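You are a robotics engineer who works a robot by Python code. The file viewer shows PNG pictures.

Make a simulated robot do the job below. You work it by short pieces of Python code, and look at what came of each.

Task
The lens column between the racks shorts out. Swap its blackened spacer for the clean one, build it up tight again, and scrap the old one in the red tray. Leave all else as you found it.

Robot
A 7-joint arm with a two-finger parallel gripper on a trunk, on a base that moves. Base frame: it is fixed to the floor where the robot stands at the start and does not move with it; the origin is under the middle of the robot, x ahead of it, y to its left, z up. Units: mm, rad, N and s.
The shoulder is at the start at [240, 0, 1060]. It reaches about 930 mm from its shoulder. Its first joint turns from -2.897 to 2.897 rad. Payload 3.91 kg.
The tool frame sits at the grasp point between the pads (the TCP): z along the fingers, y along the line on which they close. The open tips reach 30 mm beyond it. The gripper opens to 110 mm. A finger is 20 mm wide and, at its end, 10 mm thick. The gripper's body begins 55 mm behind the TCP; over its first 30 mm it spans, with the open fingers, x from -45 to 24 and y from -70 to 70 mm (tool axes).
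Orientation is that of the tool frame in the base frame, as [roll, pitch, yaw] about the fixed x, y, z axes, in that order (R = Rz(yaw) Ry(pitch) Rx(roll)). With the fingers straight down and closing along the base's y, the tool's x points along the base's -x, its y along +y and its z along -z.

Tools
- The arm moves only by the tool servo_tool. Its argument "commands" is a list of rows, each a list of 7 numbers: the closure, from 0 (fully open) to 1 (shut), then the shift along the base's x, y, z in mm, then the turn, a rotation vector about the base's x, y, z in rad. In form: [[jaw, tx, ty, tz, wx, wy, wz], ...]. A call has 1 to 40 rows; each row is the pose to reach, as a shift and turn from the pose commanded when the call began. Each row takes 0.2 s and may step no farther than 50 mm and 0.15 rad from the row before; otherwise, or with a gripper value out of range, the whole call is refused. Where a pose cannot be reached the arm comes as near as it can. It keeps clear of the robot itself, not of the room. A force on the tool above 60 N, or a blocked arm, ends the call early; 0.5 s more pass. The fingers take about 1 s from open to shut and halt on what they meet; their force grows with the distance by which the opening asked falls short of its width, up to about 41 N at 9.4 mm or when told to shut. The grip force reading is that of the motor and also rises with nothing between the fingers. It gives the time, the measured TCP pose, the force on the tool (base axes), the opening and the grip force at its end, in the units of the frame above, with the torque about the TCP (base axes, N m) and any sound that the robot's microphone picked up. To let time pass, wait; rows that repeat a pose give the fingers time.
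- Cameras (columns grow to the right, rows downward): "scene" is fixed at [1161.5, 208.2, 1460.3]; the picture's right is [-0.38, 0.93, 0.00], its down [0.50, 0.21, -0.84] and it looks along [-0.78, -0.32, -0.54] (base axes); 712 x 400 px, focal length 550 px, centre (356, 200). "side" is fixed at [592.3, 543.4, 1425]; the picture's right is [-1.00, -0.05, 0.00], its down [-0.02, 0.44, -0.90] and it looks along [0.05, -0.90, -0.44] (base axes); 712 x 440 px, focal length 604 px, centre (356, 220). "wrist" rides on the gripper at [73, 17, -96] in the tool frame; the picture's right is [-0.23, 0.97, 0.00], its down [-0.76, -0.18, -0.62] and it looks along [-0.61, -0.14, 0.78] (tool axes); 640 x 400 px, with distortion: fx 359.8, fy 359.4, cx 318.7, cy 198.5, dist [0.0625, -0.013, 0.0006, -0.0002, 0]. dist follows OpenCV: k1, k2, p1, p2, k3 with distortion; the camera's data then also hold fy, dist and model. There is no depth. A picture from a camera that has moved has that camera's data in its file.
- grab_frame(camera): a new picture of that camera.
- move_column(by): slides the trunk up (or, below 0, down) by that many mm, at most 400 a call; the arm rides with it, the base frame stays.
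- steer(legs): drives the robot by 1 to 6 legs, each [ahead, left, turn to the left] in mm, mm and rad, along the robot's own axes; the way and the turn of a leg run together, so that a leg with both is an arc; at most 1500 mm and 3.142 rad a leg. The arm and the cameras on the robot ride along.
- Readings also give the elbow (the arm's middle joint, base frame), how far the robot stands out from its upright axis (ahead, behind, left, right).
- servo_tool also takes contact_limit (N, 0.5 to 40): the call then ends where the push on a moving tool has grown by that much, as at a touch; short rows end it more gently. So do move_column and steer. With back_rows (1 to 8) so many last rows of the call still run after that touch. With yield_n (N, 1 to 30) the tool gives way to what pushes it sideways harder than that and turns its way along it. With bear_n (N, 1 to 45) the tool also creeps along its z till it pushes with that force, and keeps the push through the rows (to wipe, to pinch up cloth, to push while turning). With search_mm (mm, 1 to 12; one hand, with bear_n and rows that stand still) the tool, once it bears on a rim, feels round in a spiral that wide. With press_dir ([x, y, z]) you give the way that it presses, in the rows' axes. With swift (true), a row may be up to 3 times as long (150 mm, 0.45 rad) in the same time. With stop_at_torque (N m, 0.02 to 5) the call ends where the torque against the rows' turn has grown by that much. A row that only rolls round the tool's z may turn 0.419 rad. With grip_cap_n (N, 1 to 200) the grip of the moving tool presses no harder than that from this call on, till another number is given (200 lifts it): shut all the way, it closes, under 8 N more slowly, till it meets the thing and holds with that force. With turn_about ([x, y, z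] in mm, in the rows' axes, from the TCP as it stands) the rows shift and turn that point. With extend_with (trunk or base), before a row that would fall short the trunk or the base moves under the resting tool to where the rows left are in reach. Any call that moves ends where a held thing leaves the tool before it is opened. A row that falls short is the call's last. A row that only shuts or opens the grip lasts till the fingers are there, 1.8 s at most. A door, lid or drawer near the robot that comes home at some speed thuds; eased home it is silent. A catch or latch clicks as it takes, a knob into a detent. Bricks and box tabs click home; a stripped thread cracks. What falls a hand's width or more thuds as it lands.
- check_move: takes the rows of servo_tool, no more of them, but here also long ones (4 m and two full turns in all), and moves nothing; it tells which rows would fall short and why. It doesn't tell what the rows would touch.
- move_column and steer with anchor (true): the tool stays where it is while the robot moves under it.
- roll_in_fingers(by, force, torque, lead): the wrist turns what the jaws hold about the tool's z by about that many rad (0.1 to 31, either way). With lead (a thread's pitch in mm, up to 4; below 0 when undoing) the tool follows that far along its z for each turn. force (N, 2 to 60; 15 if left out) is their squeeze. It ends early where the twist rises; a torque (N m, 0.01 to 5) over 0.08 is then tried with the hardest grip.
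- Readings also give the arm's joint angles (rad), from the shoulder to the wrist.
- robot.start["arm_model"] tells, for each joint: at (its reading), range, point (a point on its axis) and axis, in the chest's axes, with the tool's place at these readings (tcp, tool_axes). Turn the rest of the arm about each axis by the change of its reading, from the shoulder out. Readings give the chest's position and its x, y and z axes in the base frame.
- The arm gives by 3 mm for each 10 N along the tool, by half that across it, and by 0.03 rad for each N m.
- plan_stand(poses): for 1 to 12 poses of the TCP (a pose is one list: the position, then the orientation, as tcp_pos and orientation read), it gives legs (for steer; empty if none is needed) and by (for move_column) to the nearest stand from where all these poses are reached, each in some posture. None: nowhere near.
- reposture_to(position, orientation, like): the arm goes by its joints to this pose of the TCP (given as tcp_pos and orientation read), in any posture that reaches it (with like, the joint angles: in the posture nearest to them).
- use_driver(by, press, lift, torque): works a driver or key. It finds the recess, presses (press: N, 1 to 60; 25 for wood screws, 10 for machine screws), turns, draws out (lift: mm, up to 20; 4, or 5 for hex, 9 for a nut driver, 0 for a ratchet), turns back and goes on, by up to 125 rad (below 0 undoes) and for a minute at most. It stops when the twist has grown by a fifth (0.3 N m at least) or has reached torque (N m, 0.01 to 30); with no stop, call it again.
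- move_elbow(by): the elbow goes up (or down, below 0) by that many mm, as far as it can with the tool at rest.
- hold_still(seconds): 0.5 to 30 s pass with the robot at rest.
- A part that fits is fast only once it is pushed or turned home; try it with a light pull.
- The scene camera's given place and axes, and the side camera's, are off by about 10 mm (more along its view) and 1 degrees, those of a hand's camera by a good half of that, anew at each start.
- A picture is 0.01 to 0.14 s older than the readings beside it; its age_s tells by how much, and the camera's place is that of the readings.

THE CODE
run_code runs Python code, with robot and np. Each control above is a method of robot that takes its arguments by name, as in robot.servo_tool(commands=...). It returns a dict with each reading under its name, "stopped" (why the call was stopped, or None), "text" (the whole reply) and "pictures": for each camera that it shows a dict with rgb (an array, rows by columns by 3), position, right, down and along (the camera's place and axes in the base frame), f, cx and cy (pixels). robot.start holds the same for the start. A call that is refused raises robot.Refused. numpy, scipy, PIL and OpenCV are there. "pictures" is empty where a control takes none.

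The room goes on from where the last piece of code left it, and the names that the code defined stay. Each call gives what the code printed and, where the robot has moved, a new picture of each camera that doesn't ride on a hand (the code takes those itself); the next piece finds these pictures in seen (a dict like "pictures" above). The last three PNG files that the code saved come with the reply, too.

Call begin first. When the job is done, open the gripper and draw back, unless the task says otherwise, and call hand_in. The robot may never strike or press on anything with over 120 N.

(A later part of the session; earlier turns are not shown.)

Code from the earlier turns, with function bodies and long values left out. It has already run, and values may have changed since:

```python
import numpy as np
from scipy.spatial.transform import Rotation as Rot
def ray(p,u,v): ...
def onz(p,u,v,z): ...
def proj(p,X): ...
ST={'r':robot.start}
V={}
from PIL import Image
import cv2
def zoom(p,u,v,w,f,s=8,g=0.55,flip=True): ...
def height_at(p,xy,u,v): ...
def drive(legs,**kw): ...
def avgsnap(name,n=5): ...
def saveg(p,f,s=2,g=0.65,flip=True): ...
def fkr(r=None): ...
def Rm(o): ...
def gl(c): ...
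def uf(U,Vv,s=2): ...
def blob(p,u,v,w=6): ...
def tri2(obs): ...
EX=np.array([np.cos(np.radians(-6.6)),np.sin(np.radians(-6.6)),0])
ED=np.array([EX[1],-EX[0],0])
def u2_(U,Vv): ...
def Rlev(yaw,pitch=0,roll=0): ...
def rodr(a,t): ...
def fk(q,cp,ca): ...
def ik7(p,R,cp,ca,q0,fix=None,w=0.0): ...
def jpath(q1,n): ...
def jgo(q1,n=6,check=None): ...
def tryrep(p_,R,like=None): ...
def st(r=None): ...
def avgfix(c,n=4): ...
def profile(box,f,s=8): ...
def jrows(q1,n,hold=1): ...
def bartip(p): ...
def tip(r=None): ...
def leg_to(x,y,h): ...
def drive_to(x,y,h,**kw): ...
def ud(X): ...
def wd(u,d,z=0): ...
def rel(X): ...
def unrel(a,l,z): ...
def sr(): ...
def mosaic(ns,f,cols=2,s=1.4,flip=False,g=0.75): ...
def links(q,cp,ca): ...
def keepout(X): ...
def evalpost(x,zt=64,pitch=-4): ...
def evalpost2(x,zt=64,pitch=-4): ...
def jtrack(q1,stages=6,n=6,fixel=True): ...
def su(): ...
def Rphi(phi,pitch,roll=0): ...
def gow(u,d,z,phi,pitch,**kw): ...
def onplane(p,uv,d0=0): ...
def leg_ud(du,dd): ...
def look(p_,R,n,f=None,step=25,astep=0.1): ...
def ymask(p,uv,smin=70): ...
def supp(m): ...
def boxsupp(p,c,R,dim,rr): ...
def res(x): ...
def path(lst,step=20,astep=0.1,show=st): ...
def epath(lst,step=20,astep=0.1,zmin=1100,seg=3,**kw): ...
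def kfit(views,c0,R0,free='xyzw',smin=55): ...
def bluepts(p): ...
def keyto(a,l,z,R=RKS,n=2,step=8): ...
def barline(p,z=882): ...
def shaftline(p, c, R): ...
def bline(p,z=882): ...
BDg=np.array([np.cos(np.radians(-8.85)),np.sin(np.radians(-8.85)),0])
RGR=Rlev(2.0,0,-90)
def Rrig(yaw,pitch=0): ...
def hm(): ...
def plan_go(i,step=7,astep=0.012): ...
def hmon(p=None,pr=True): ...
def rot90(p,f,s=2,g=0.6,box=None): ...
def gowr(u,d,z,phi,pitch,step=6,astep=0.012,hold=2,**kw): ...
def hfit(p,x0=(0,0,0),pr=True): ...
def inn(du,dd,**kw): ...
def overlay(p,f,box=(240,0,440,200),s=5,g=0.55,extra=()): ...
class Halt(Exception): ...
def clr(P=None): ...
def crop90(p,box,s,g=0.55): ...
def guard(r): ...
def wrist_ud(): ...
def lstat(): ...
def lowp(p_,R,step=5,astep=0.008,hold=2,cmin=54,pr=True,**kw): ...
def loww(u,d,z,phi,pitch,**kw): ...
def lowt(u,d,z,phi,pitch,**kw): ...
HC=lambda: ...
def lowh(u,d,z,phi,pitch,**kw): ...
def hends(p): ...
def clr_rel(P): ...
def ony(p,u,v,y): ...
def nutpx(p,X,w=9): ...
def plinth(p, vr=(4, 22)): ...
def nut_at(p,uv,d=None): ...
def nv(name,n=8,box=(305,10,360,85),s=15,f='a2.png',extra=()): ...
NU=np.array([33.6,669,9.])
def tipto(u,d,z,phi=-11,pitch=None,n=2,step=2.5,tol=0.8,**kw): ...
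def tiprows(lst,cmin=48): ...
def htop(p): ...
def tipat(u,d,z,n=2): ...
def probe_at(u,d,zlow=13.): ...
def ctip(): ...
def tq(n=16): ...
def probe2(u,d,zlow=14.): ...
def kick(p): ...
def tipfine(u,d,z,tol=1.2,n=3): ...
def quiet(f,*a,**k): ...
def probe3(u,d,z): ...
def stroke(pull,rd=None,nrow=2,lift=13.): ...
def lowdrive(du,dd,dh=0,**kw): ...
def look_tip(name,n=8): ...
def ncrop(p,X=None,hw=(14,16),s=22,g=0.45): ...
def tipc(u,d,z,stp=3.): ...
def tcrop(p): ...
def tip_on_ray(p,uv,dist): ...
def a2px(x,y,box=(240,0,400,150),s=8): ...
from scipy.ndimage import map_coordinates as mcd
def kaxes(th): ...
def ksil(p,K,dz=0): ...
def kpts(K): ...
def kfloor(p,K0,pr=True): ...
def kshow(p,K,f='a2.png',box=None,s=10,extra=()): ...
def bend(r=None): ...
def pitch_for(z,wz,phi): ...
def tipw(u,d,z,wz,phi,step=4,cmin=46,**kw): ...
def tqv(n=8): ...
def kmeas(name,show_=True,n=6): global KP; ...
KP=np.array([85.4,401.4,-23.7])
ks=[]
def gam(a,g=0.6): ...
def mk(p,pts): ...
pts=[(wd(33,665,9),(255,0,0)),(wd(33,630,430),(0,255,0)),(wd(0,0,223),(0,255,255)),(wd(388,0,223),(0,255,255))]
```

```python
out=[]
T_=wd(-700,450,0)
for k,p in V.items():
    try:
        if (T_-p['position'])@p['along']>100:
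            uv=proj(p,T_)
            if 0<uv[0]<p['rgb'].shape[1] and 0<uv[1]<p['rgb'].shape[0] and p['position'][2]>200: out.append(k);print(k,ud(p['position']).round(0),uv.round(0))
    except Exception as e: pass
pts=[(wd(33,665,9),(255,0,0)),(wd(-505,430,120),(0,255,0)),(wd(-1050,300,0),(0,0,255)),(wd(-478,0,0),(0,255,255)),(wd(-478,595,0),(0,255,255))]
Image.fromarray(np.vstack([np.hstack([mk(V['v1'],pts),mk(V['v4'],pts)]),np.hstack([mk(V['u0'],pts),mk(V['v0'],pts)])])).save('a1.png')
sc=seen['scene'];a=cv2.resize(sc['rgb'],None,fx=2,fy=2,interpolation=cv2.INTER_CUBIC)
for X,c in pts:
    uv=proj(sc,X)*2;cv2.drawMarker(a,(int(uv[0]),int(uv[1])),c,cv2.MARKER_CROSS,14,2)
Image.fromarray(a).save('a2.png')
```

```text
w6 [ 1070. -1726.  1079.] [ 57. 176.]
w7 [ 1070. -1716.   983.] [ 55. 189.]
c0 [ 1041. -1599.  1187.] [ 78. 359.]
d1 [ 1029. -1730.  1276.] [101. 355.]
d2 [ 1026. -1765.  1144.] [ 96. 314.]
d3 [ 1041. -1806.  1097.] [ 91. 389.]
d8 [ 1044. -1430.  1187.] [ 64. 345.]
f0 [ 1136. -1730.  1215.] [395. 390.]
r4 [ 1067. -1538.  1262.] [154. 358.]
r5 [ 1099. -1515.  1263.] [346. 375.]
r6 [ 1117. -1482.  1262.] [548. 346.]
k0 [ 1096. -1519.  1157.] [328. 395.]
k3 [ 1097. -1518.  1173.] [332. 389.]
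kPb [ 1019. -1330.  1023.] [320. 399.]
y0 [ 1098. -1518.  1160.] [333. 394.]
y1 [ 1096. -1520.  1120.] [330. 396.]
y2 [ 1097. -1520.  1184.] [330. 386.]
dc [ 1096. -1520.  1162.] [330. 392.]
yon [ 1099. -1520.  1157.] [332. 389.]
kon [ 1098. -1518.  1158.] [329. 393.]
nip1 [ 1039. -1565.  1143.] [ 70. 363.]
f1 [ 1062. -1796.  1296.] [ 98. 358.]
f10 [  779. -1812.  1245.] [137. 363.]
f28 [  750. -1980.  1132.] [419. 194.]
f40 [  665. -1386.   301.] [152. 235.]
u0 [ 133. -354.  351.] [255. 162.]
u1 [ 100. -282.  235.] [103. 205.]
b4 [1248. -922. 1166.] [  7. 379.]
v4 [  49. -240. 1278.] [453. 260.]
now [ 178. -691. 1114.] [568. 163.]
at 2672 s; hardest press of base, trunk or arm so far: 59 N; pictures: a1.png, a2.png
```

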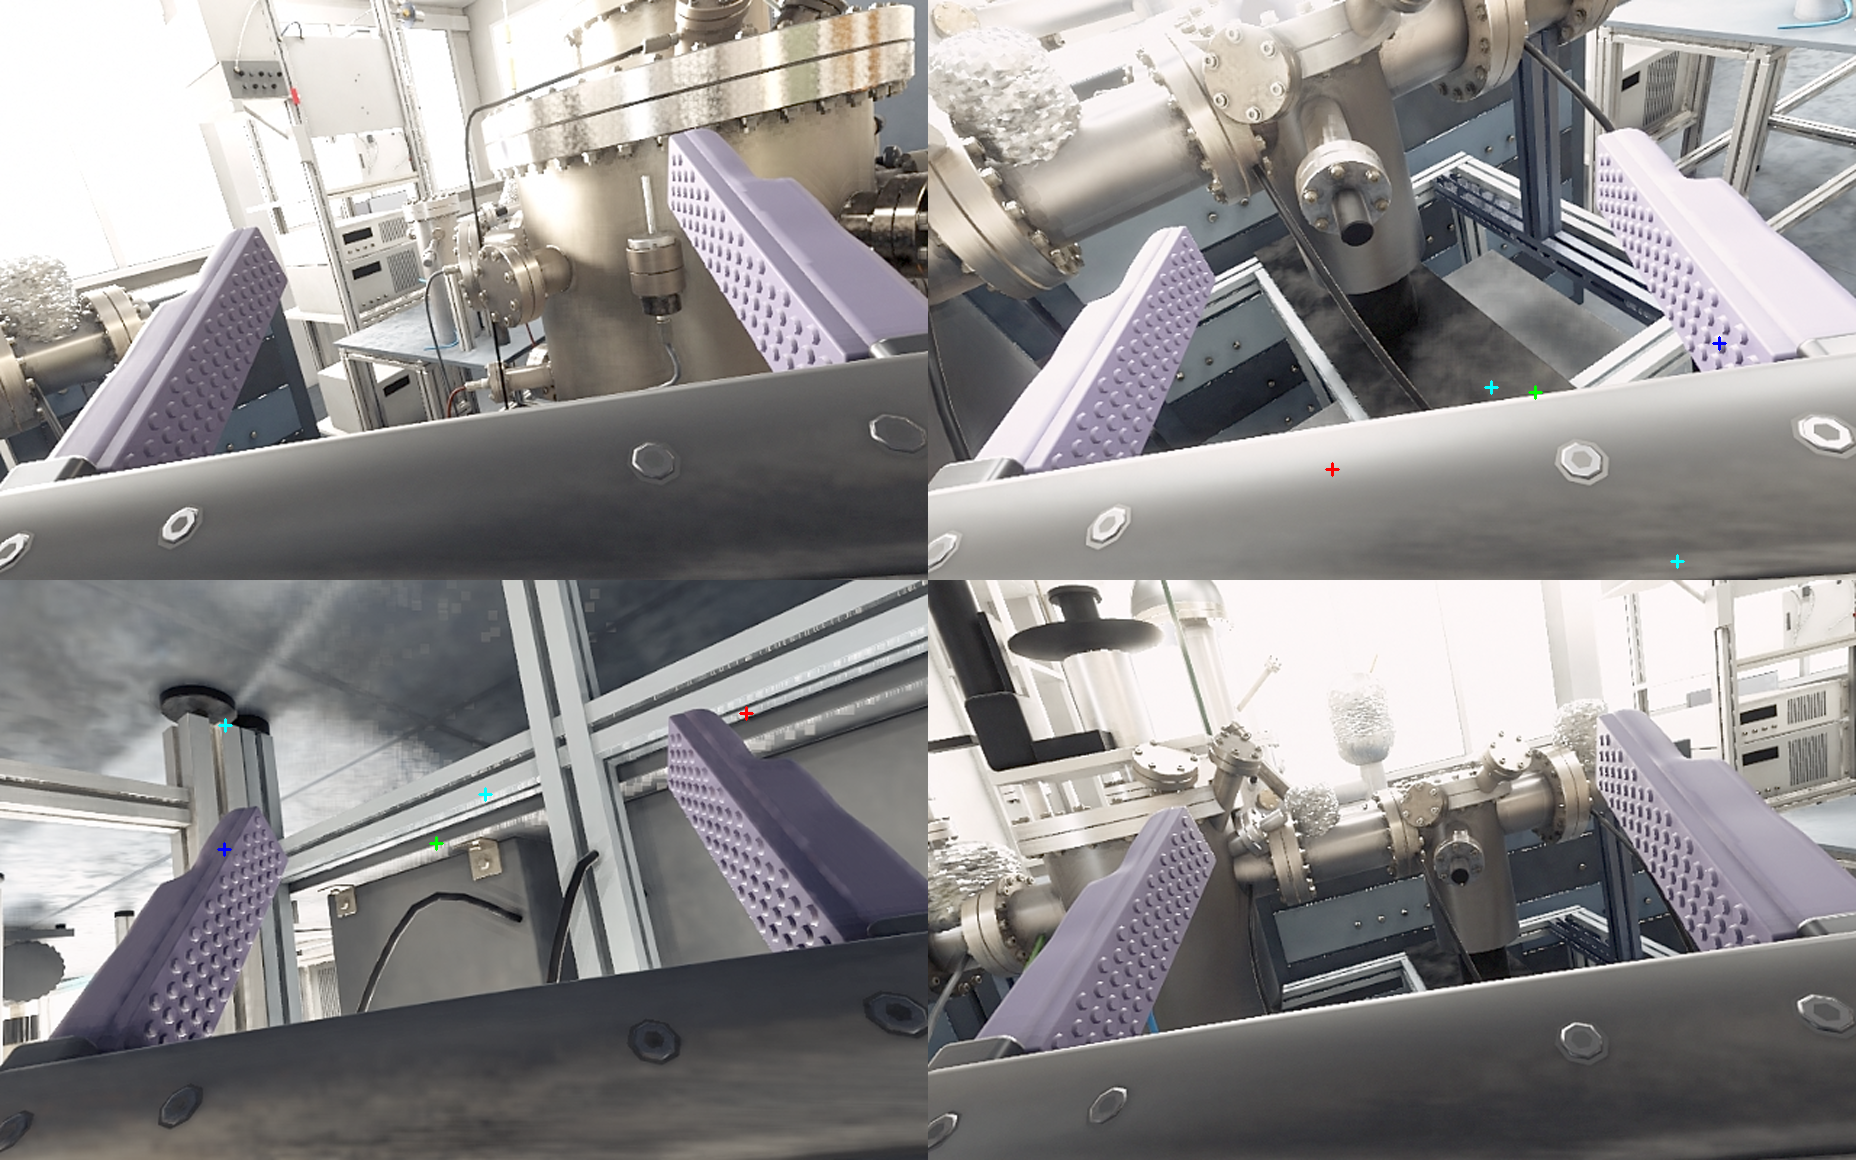

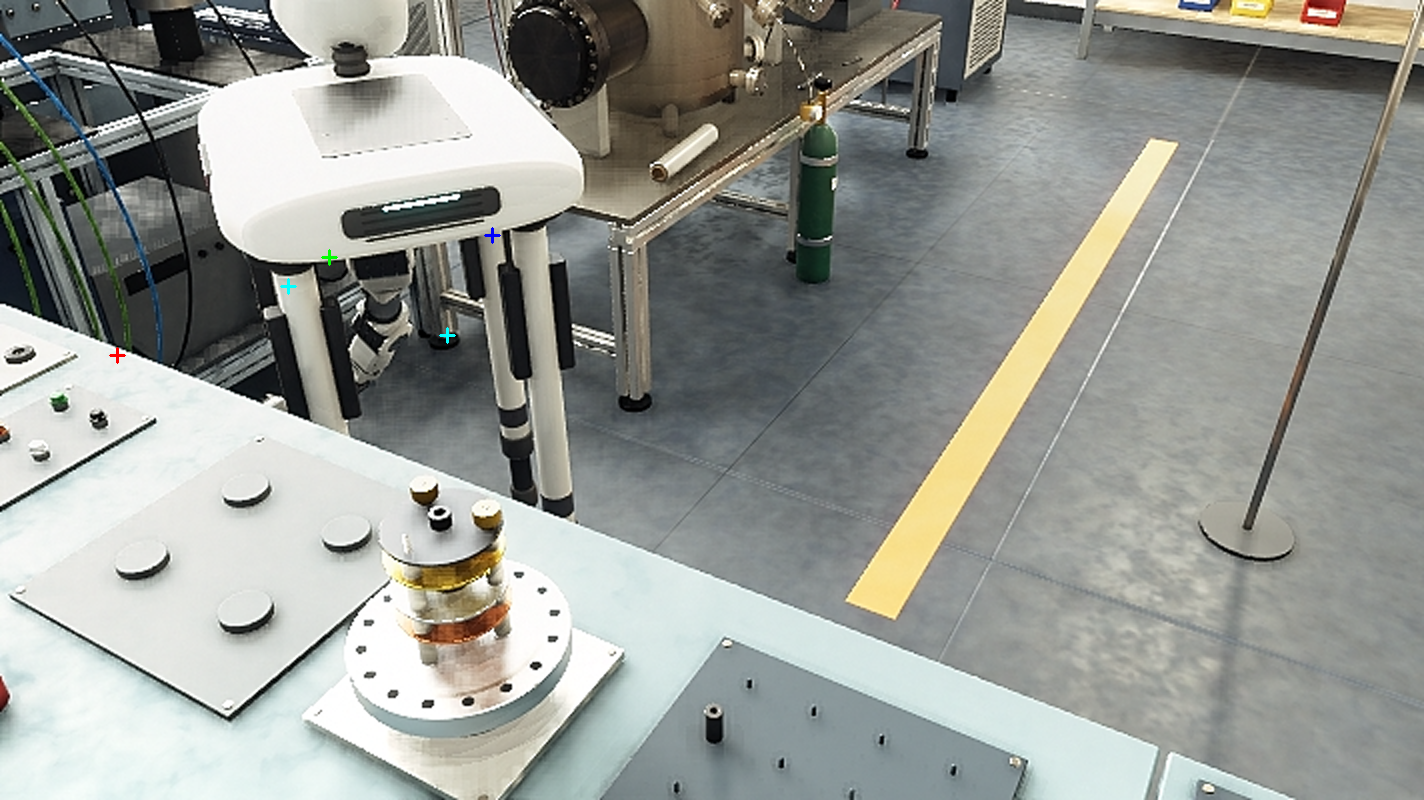

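```python
p=V['k1']
# foot outline in picture k1
box=None
P_=kpts(np.array([102.,342.8,-23.6]));uv=np.array([proj(p,x) for x in (P_['tip'],P_['L'],P_['R'],wd(*NU))]);lo=np.maximum(uv.min(0)-[22,14],0).astype(int);hi=(uv.max(0)+[22,14]).astype(int);box=(lo[0],lo[1],hi[0],hi[1]);s=int(min(14,1500/(box[3]-box[1])))
f=lambda x,y:a2px(x,y,box,s)
print('foot front bottom',ud(onz(p,*f(1160,385),0)).round(1))
for nm,xy in(('left',(985,330)),('right',(1405,270)),('nut right',(530,305)),('nut left',(388,300))):
    print(nm,nut_at(p,f(*xy),572 if 'nut' not in nm else 664).round(1))
print('tip',ud(onz(p,*f(828,430),8)).round(1),'plinth',[ud(onz(p,*f(*xy),0)).round(0) for xy in((100,418),(700,305),(930,262))])
quiet(tipw,88,378,30,126,-10);lstat()
for z in(14,10,7):
    quiet(tipfine,88,378,z,1.2,1);print(ud(tip()).round(1),tqv(5),clr())
```

```text
foot front bottom [-16.9 548.5   0. ]
left [ -4.5 572.    7.2]
right [-62.4 572.    3.7]
nut right [ 24.7 664.    6.9]
nut left [ 42.4 664.   11.1]
tip [ 32.7 523.9   8. ] plinth [array([ 77., 681.,   0.]), array([ -2., 678.,   0.]), array([-35., 677.,   0.])]
q [ 0.18  0.76 -2.18  0.77 -1.42 -0.84 -1.85] h 692.8 clr 48 base [ 401. -804.] el [ 105. -435.  418.] wr [ 154.1 -230.6  123.3] phi -10.02 pitch -8.61 tip [ 87.2 379.1  28.6]
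[ 89.  379.2  11.7] [0.238 0.004 0.347] 48.708704194029885
[ 88.2 379.6   8.6] [ 0.262 -0.006  0.074] 48.918828293039304
[ 87.6 379.2   7. ] [0.271 0.01  0.426] 48.34056684531286
at 2686 s; hardest press of base, trunk or arm so far: 59 N; pictures: scene, side
```

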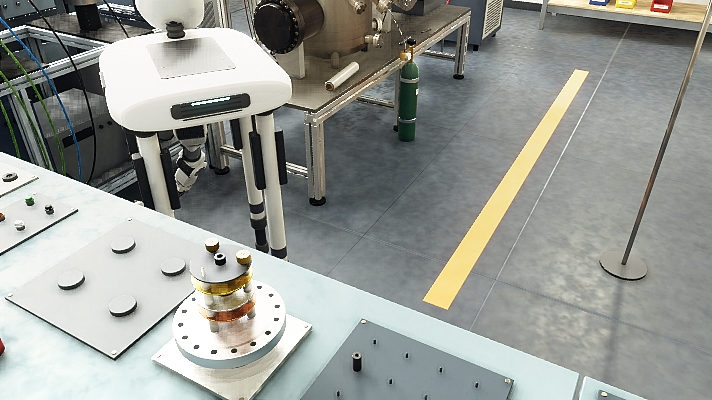

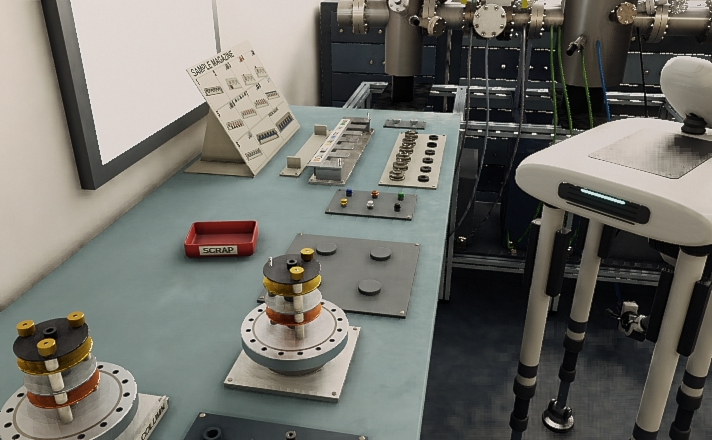

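```python
FOOT=np.array([-34.,575.]);NU=np.array([35.,664,9])
def ready():
    # get the clearance that a drive needs
    for i in range(3):
        if clr()>=49: return
        w=wrist_ud();b=ud([*ST['r']['robot x, y, heading'][:2],0]);e=np.array([-252,570])-(w-b)[:2]
        print('ready: wrist-base',(w-b)[:2].round(0),'wz %.1f'%w[2],'clr %.1f'%clr());t=ud(tip());phi=np.degrees(np.arctan2(((Rm(ST['r']['orientation'])*RGR.inv()).apply(BDg))@EX,((Rm(ST['r']['orientation'])*RGR.inv()).apply(BDg))@ED))
        quiet(tipw,t[0]+e[0],t[1]+e[1],max(t[2],45),126+i,phi,cmin=42)
quiet(tipw,86,378,48,127,-10);lstat();ready()
lowdrive(48,45);lstat()
quiet(tipw,139,432,40,126,-10);quiet(tipfine,139,432,9,1.5,2);lstat()
p=avgsnap('k3',4);kshow(p,KP)
```

```text
q [ 0.2   0.77 -2.19  0.79 -1.43 -0.86 -1.86] h 692.8 clr 49 base [ 401. -804.] el [ 100. -437.  419.] wr [ 151.3 -232.   125.2] phi -9.78 pitch -7.25 tip [ 86.6 380.   45. ]
after drive clr 52
q [ 0.24  0.77 -2.21  0.82 -1.43 -0.86 -1.88] h 693.0 clr 52 base [ 447. -763.] el [ 138. -397.  420.] wr [ 195.2 -193.   124.9] phi -10.41 pitch -6.97 tip [123.7 418.7  47.7]
q [ 0.24  0.77 -2.21  0.82 -1.43 -0.86 -1.88] h 693.0 clr 52 base [ 447. -763.] el [ 138. -397.  420.] wr [ 195.2 -193.   124.9] phi -10.41 pitch -6.97 tip [123.7 418.7  47.7]
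q [ 0.13  0.76 -2.14  0.73 -1.39 -0.78 -1.85] h 693.0 clr 51 base [ 447. -763.] el [ 160. -381.  418.] wr [ 208.9 -172.1  126.6] phi -10.24 pitch -10.75 tip [140.3 433.4   8.8]
at 2696 s; hardest press of base, trunk or arm so far: 59 N; pictures: scene, side, a2.png
```

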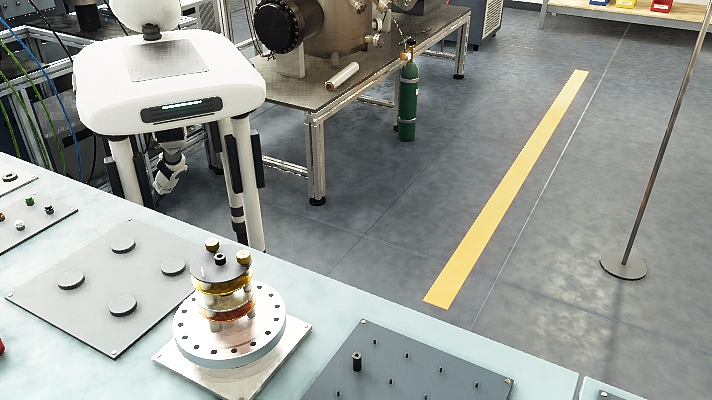

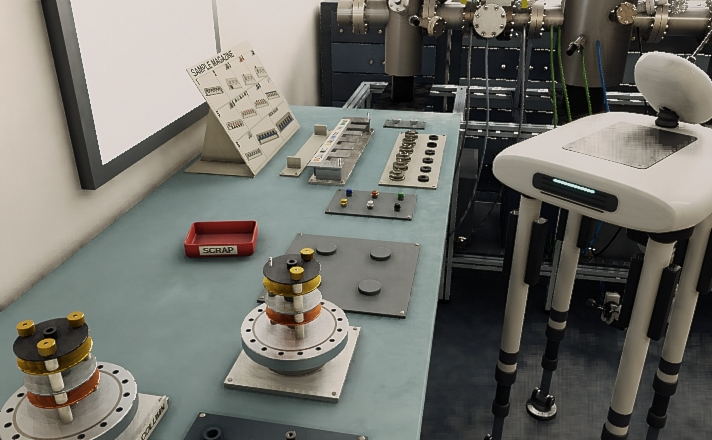

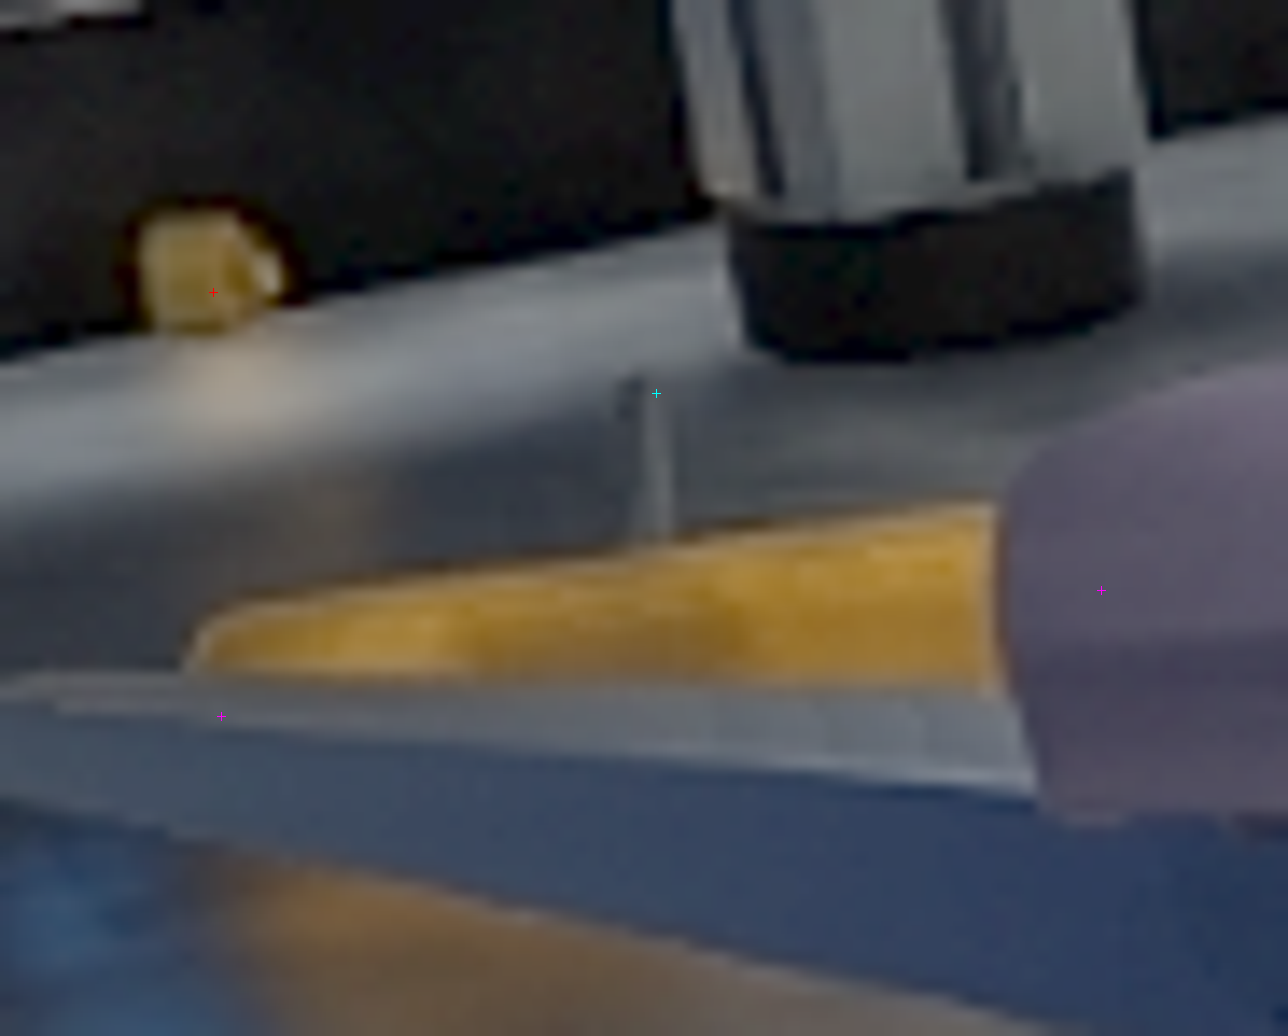

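```python
def push(du,dd,dz=0,stp=3.,hold=2):
    e=np.array([du,dd,dz],float);k=max(2,int(np.ceil(np.linalg.norm(e)/stp)));quiet(tiprows,[tuple(e*(i+1)/k) for i in range(k)]+[tuple(e)]*hold,cmin=44);t=ud(tip());print('bar end',t.round(1),'clr %.0f'%clr());return t
def off(du,dd,z=66):
    z0=ctip()[2];L_=[(du/2,dd/2,0),(du,dd,1),(du,dd,8)]+[(du,dd,8+(z-z0-8)*(i+1)/4) for i in range(4)];L_+=[L_[-1]];quiet(tiprows,L_,cmin=44);print('up at',ud(tip()).round(1),'clr %.0f'%clr())
push(-24,-7);print(tqv(4));off(5,0)
KP=KP+[-16,-2,3];p=kmeas('k4')
```

```text
bar end [116.3 427.1   9.3] clr 54
[0.25  0.068 0.083]
up at [120.7 427.6  68.1] clr 52
key handle [ 71.1 400.5 -20.1] res 0.19 grow -0.61 shaft angle -22.3 (contrast 6.5)
   KP [ 71.1 400.5 -22.3] key tip [ 17.6 530.9]
at 2703 s; hardest press of base, trunk or arm so far: 59 N; pictures: scene, side, a2.png
```

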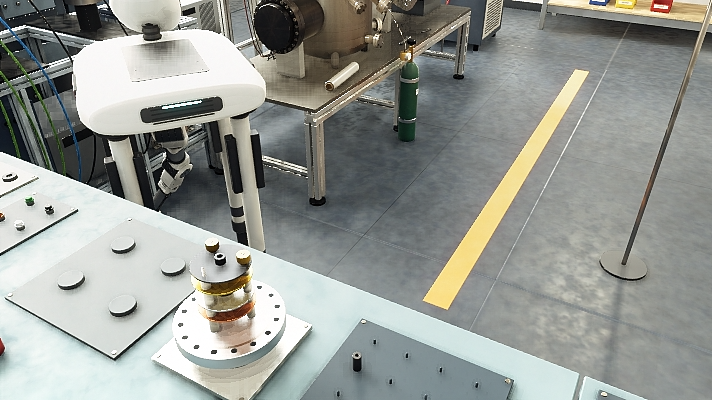

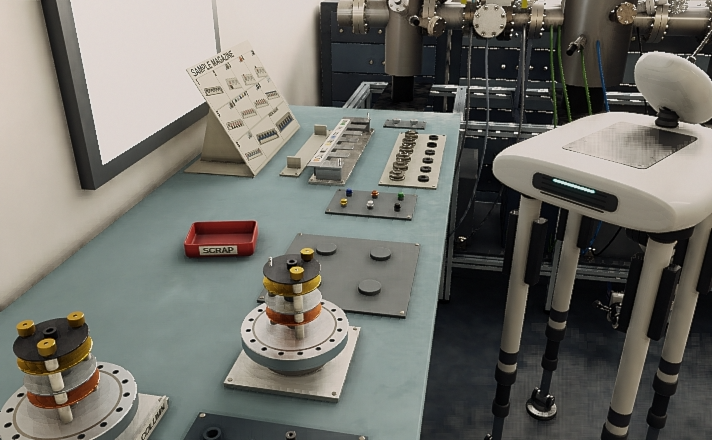

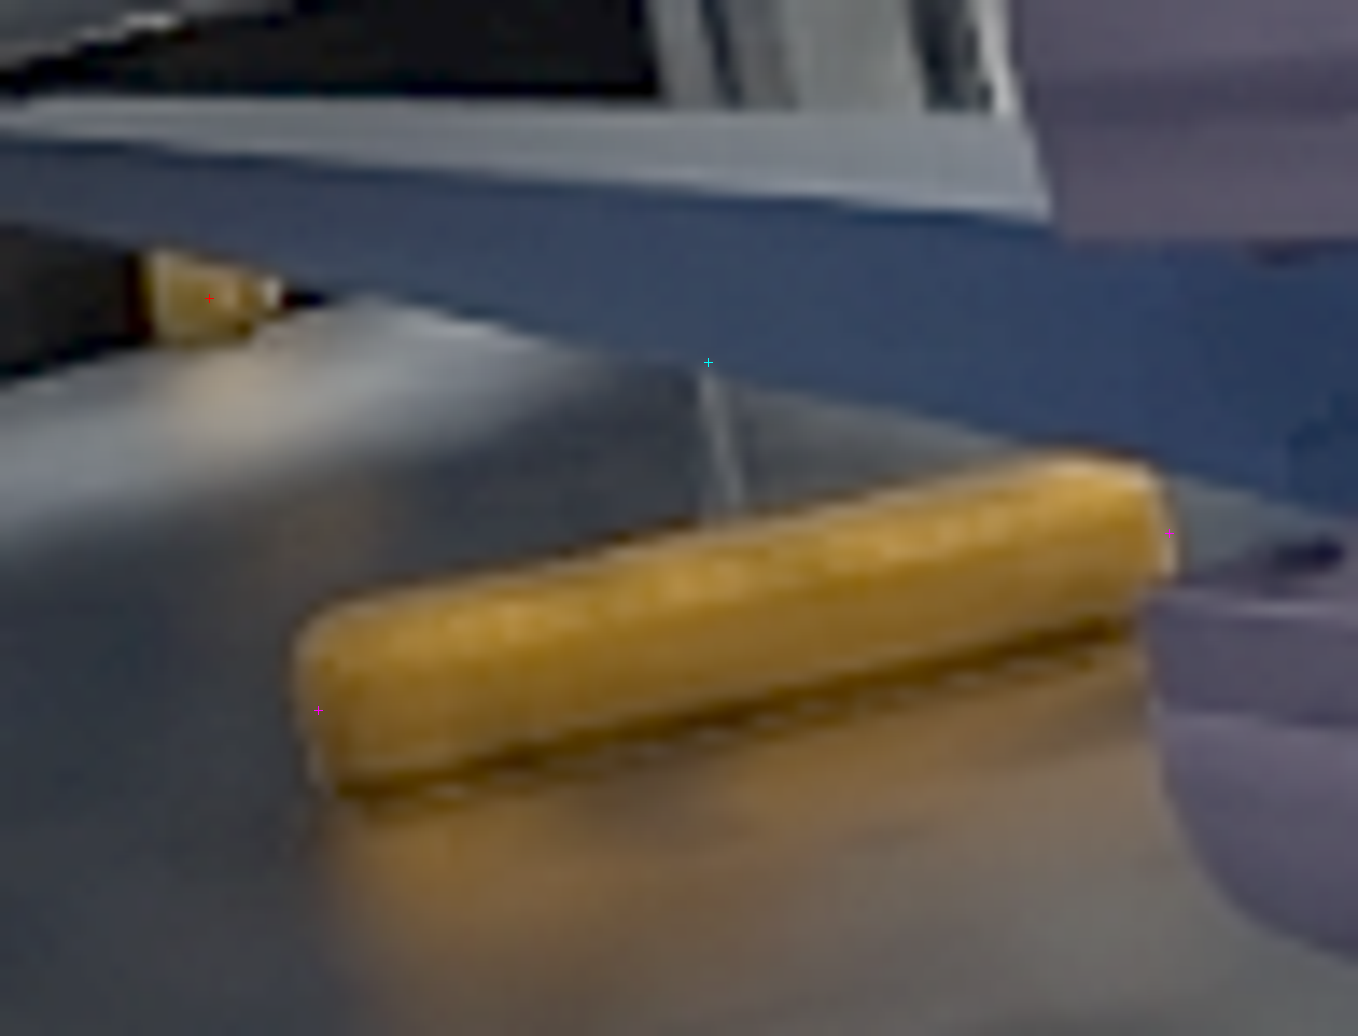

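```python
quiet(tipc,121,427,30);quiet(tipfine,121,427,9,1.5,2)
push(-19,-8);off(4,0)
KP=KP+[-14,-4,3];p=kmeas('k5')
```

```text
bar end [102.8 419.5  10.1] clr 54
up at [107.4 419.3  65.6] clr 54
key handle [ 54.9 405.5 -18.5] res 0.48 grow -0.02 shaft angle -19.0 (contrast 9.1)
   KP [ 54.9 405.5 -19. ] key tip [  9.1 538.8]
at 2711 s; hardest press of base, trunk or arm so far: 59 N; pictures: scene, side, a2.png
```

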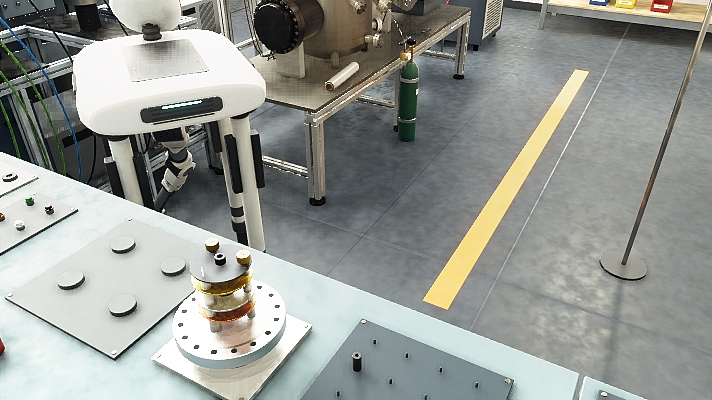

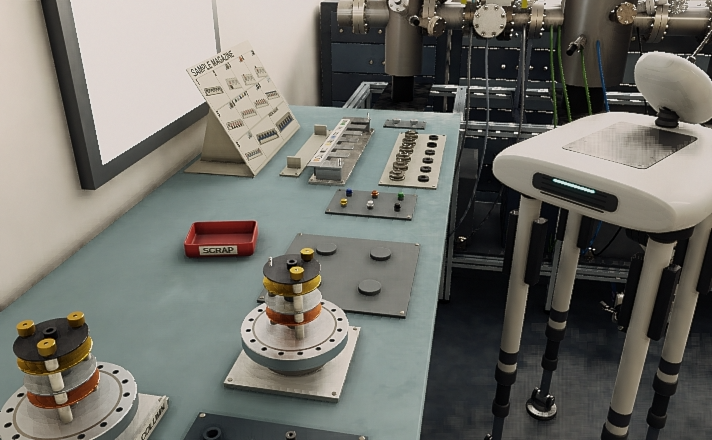

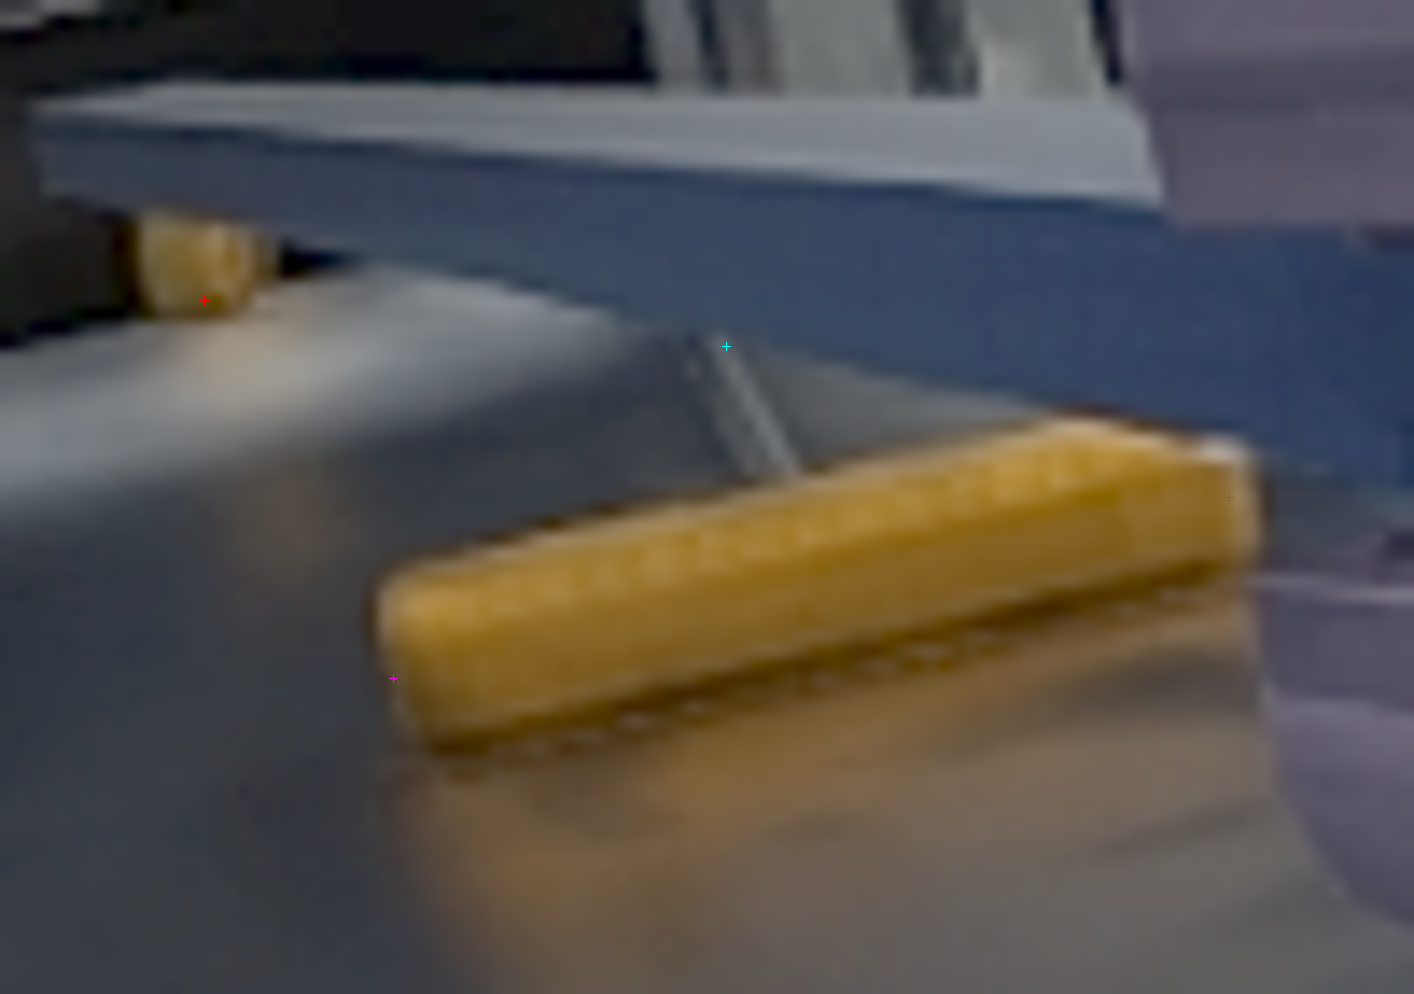

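```python
PLD=679.
def pline(p,us=np.arange(65,150,5)):
    g=p['rgb'].astype(float).mean(2);out=[]
    for u in us:
        a=proj(p,wd(u,PLD,0));up=proj(p,wd(u,PLD,10))-a;sc=np.linalg.norm(up)/10;up/=np.linalg.norm(up)
        if not(3<a[1]<396): continue
        s=np.arange(-4.5,4.6,0.25);pr=mcd(g,[a[1]+s*up[1],a[0]+s*up[0]],order=1);lo=np.median(pr[-5:]);gr=pr[:-4]-pr[4:];i=np.argmax(gr)
        if gr[i]<6 or lo>25: continue
        k=slice(max(i-3,0),i+4);w=np.clip(gr[k],0,None)**2;out.append(((s[:-4][k]+0.5)*w).sum()/w.sum())
    return (np.median(out),len(out)) if len(out)>=3 else (0,0)
def pfix(p,pr=True):
    e,n=pline(p);q=dict(p)
    if n:
        o=p['position'];dr=wd(100,PLD,0)-o;dr/=np.linalg.norm(dr);a=proj(p,wd(100,PLD,0));up=proj(p,wd(100,PLD,10))-a;up/=np.linalg.norm(up);_,d2=ray(p,*(a+e*up));d2=d2/np.linalg.norm(d2)
        R=Rot.from_rotvec(np.cross(d2,dr))
        for k in('right','down','along'): q[k]=R.apply(p[k])
    if pr: print('   plinth line off by %.2f px (%d)'%(e,n))
    return q
for k,K0 in(('c20',(86,403,-24)),('k2',(86,403,-24)),('k4',(71,400,-22)),('k5',(55,398,-19))):
    q=pfix(V[k]);kfloor(q,K0)
def kmeas(name,show_=True,n=6):
    global KP
    p=pfix(avgsnap(name,n));V[name]=p;K,ths=kfloor(p,KP,pr=False);K,ths=kfloor(p,(K[0],K[1],ths));KP=np.array([K[0],K[1],ths]);P_=kpts(KP);print('   KP',KP.round(1),'key tip',ud(P_['tip'])[:2].round(1),'L',ud(P_['L'])[:2].round(1),'R',ud(P_['R'])[:2].round(1))
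    if show_: kshow(p,KP)
    return p
quiet(tipw,52,378,72,126,-11);lstat();p=kmeas('k6')
```

```text
plinth line off by 0.16 px (9)
key handle [ 85.6 400.5 -30.7] res 0.22 grow -0.94 shaft angle -23.7 (contrast 13.4)
   plinth line off by 0.28 px (8)
key handle [ 86.5 402.6 -32.4] res 0.15 grow -0.23 shaft angle -24.2 (contrast 10.0)
   plinth line off by 0.40 px (16)
key handle [ 71.7 399.  -20.1] res 0.19 grow -0.72 shaft angle -22.1 (contrast 6.3)
   plinth line off by 2.55 px (13)
key handle [ 59.4 393.7 -19.3] res 0.53 grow -0.67 shaft angle -18.8 (contrast 9.0)
q [ 0.48  0.79 -2.27  0.9  -1.63 -0.87 -1.8 ] h 691.1 clr 49 base [ 447. -763.] el [  98. -442.  421.] wr [ 129.5 -235.3  125.4] phi -10.92 pitch -4.78 tip [ 52.1 378.2  71.7]
   plinth line off by 0.00 px (0)
key handle [ 58.9 394.4 -14.2] res 0.12 grow -0.31 shaft angle -18.2 (contrast 13.6)
   KP [ 58.9 394.4 -18.2] key tip [ 14.9 528.3] L [ 98.8 407.5] R [ 19.  381.3]
at 2715 s; hardest press of base, trunk or arm so far: 59 N; pictures: scene, side, a2.png
```

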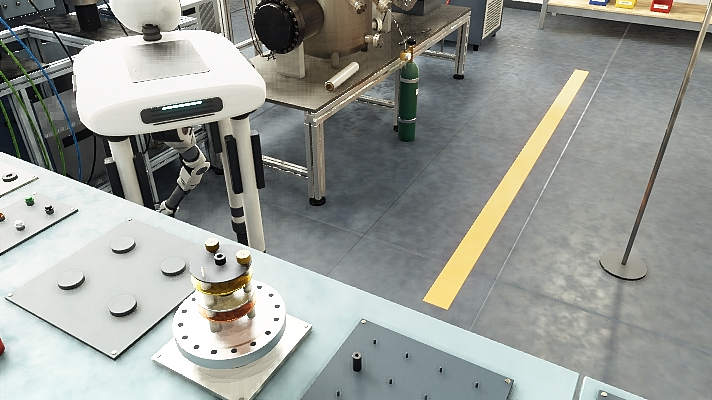

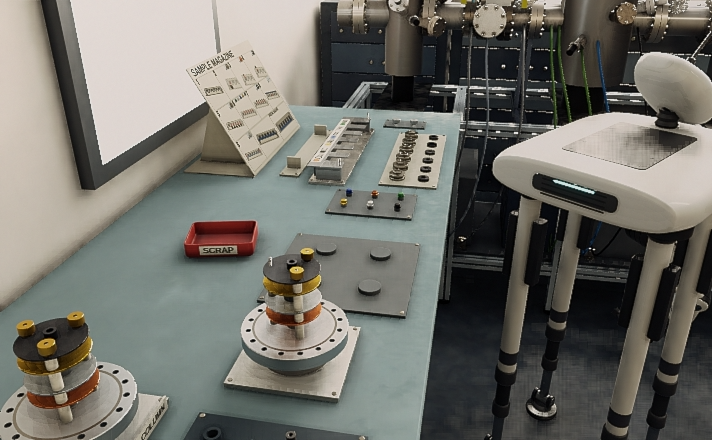

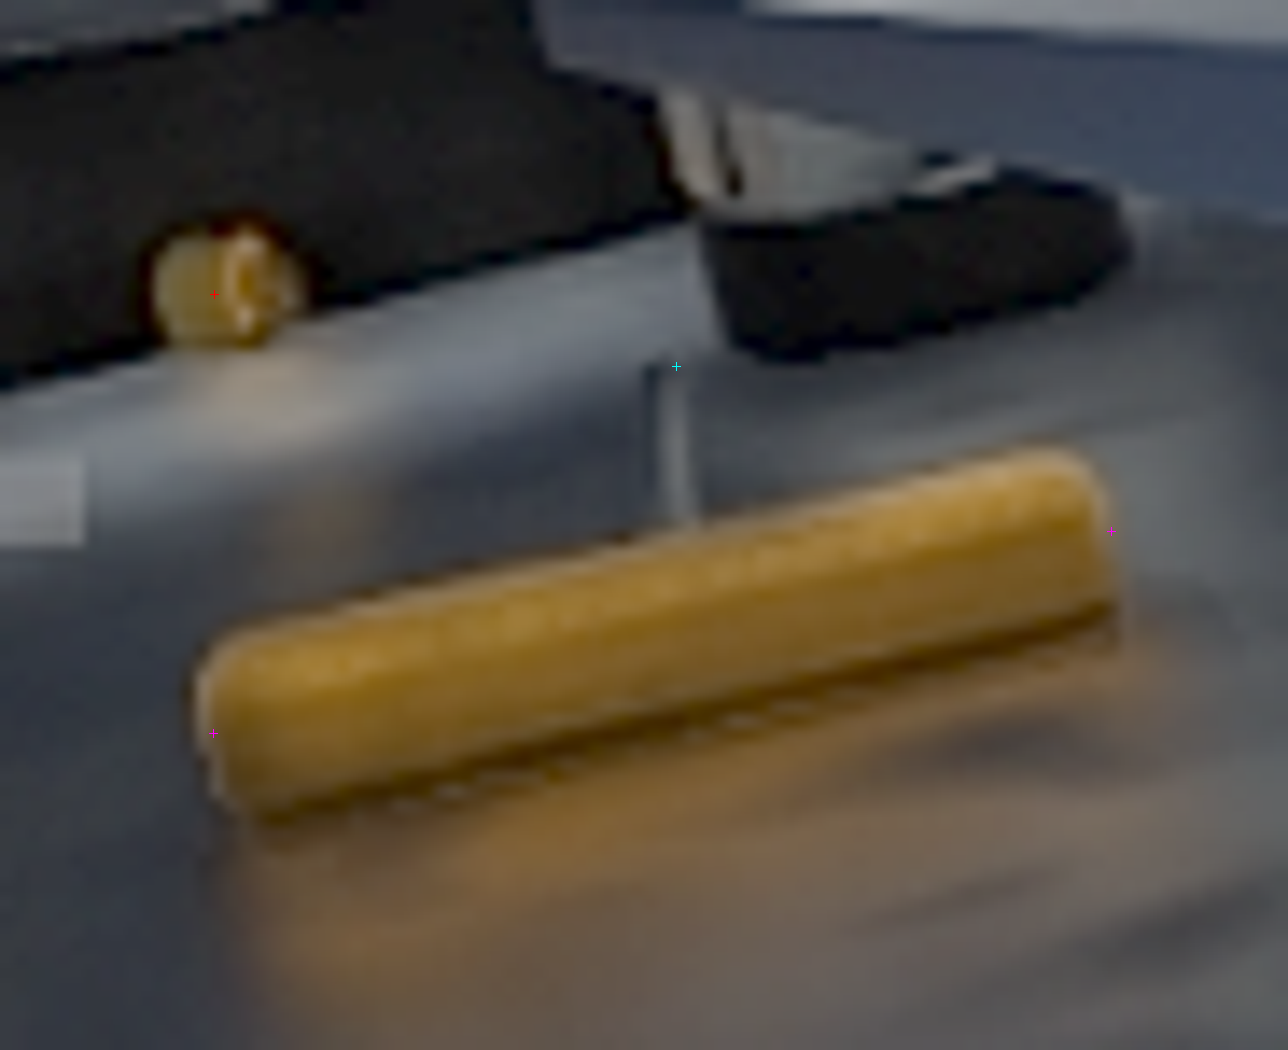

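```python
quiet(tipc,50,369,30);t=quiet(tipfine,50,370,9,1.5,2);print(t)
push(-3.3,15.3);print(tqv(4));off(0.5,-4,72)
KP=KP+[-1,5,6];p=kmeas('k7')
g=p['rgb'].astype(float).mean(2)
for u in (70,100,130):
    a=proj(p,wd(u,PLD,0));print(a.round(1),g[int(a[1]),int(a[0])-5:int(a[0])+6].round(0))
```

```text
[ 51.41323723 370.93060749   7.57667108]
bar end [ 49.3 384.5   7.1] clr 51
[0.253 0.008 0.203]
up at [ 49.6 381.   70.6] clr 49
   plinth line off by 0.00 px (0)
key handle [ 53.4 405.9 -12.9] res 0.13 grow 0.27 shaft angle -14.4 (contrast 10.0)
   KP [ 53.4 405.9 -14.4] key tip [ 18.5 542.5] L [ 94.1 416.3] R [ 12.7 395.5]
[300.5  -2.8] [31. 29. 29. 30. 30. 30. 30. 30. 31. 30. 30.]
[296.1 -20.5] [19. 18. 19. 18. 18. 19. 19. 19. 18. 19. 19.]
[291.4 -39.3] [20. 21. 20. 20. 21. 20. 20. 20. 20. 20. 20.]
at 2727 s; hardest press of base, trunk or arm so far: 59 N; pictures: scene, side, a2.png
```

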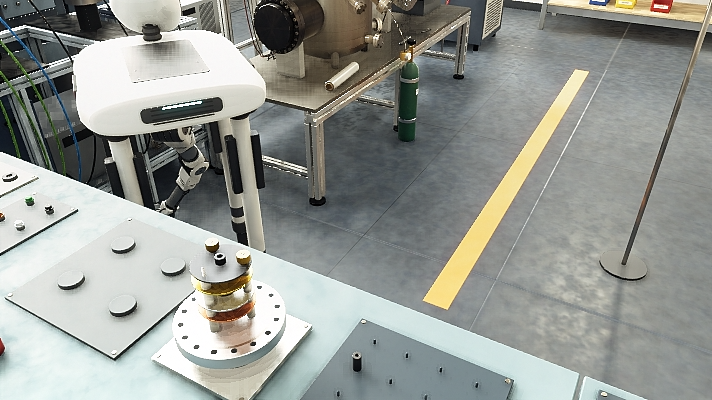

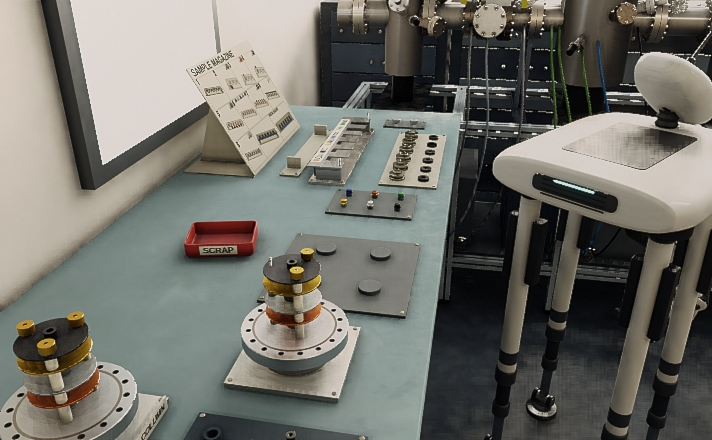

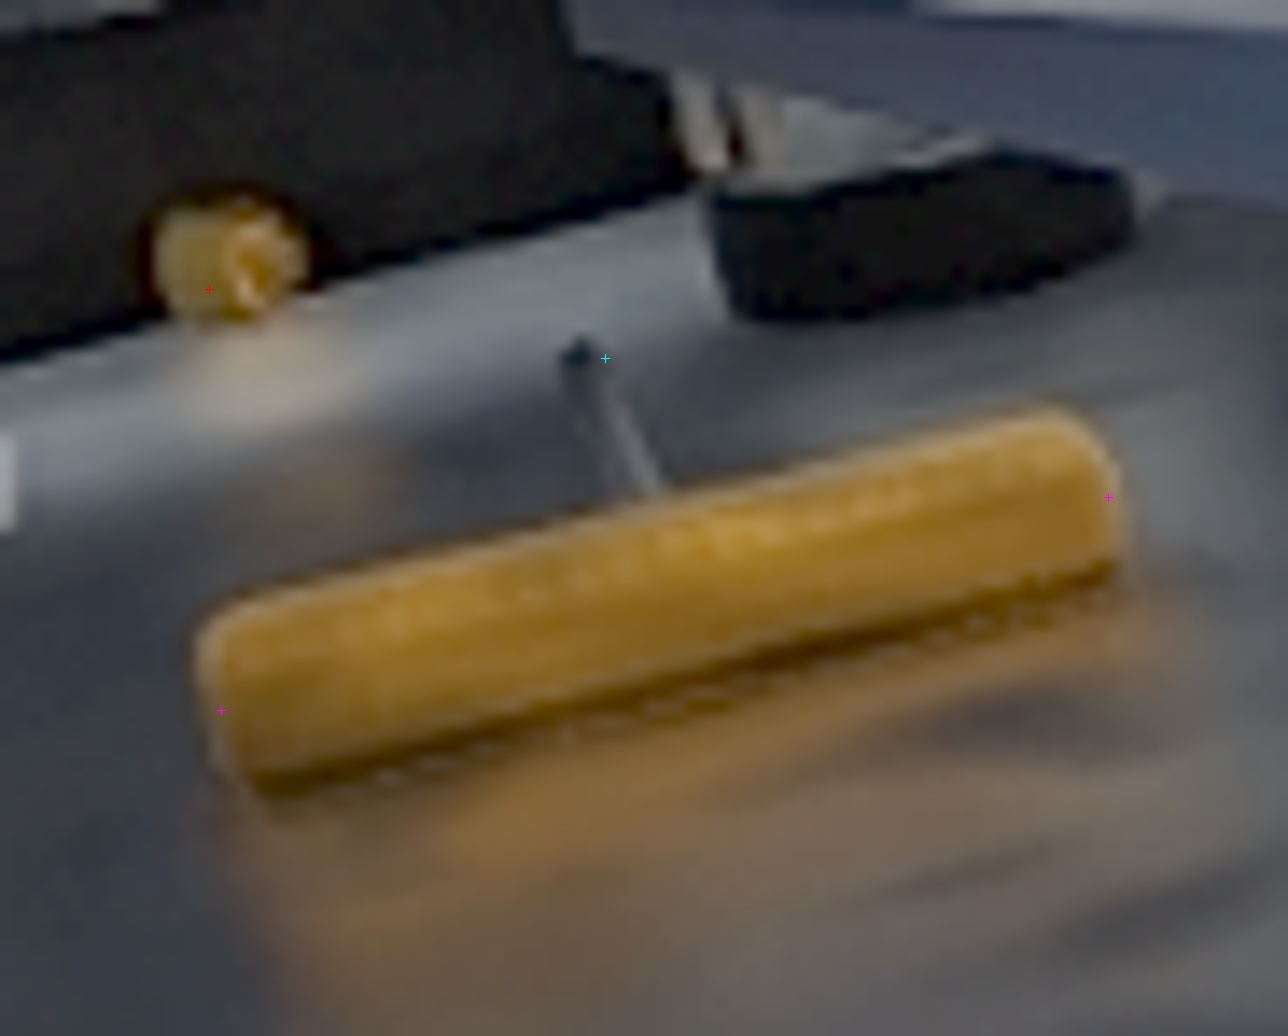

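```python
def nutpx(p,X=None,hw=10):
    c=proj(p,wd(*(NU if X is None else X)));x0,y0=int(c[0])-hw,max(int(c[1])-hw,0);a=p['rgb'][y0:int(c[1])+hw+1,x0:x0+2*hw+1].astype(np.float32)
    Y=cv2.resize(a[...,0]-a[...,2],None,fx=4,fy=4,interpolation=cv2.INTER_LINEAR);m=(Y>0.42*np.percentile(Y,96)).astype(np.uint8);m=cv2.morphologyEx(m,cv2.MORPH_OPEN,np.ones((7,7),np.uint8));n,lab,st_,cen=cv2.connectedComponentsWithStats(m)
    if n<2: return None,0
    i=1+np.argmax(st_[1:,4]);return np.array([x0,y0])+(cen[i]+.5)/4-.5,st_[i,4]/16
for k in('c10','c12','c17','c18','c20','k1','k2','k3','k6','k7'):
    p=V[k];c,A=nutpx(p);e,n=pline(p,np.r_[-12:14:4,55:150:5]);print(k,(c-proj(p,wd(*NU))).round(2),'area %.0f'%A,'plinth %.2f %d'%(e,n))
```

```text
c10 [0.06 0.08] area 81 plinth -0.31 18
c12 [-4.17  0.09] area 266 plinth 2.76 16
c17 [0.19 1.03] area 76 plinth 0.58 14
c18 [1.93 0.67] area 69 plinth 1.23 13
c20 [-0.72  1.72] area 84 plinth 0.12 17
k1 [-1.41  0.9 ] area 86 plinth -0.43 15
k2 [-0.48  1.64] area 86 plinth 0.35 17
k3 [-0.51  0.15] area 95 plinth 1.07 25
k6 [-1.08  1.1 ] area 83 plinth -0.32 9
k7 [0.34 2.02] area 88 plinth 1.18 8
at 2727 s; hardest press of base, trunk or arm so far: 59 N; pictures: none, as the robot has not moved
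```

```python
USE_NUT=True
def pfix(p,pr=True):
    e,n=pline(p,np.r_[-12:14:4,55:150:5]);q=dict(p);ev=0
    if USE_NUT:
        c,A=nutpx(p)
        if 62<A<110: ev=(c-proj(p,wd(*NU)))[1]-1.0
    X=wd(35,PLD,0);o=p['position'];dr=X-o;dr/=np.linalg.norm(dr);a=proj(p,X);up=proj(p,wd(35,PLD,10))-a;up/=np.linalg.norm(up);side=np.array([-up[1],up[0]]);side*=np.sign(side[1])
    _,d2=ray(p,*(a+e*up+(ev-e*up[1])*side));d2=d2/np.linalg.norm(d2);R=Rot.from_rotvec(np.cross(d2,dr))
    for k in('right','down','along'): q[k]=R.apply(p[k])
    if pr: print('   plinth line off by %.2f px (%d), nut sideways %.2f'%(e,n,ev))
    return q
q=pfix(V['k7']);K,ths=kfloor(q,KP);KP=np.array([K[0],K[1],ths+0.8])
def rear(K,left=0,gap=0):
    t=np.radians(K[2]);return np.array([K[0]+left*np.cos(t)-(11+gap)*np.sin(t),K[1]-left*np.sin(t)-(11+gap)*np.cos(t)])
a=rear(KP,-1,5);print(a)
quiet(tipc,a[0],a[1]-1,30);t=quiet(tipfine,a[0],a[1],9,1.5,2);print(t)
push(-8.3,39);p=avgsnap('k8a',4);off(0.5,-4,72)
KP=KP+[-7,34,1];p=kmeas('k8')
```

```text
plinth line off by 1.18 px (8), nut sideways 1.02
key handle [ 56.5 400.2 -13. ] res 0.10 grow -0.06 shaft angle -13.5 (contrast 8.1)
[ 59.04441464 384.33535238]
[ 60.17727467 384.86858439   9.093483  ]
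bar end [ 51.4 423.8   9.2] clr 51
up at [ 50.4 418.3  72.7] clr 51
   plinth line off by 1.05 px (11), nut sideways -1.13
key handle [ 49.9 433.6 -10.8] res 0.15 grow 0.02 shaft angle -7.6 (contrast 11.1)
   KP [ 49.9 433.6  -7.6] key tip [ 31.4 573.4] L [ 91.6 439.2] R [  8.3 428.1]
at 2737 s; hardest press of base, trunk or arm so far: 59 N; pictures: scene, side, a2.png
```

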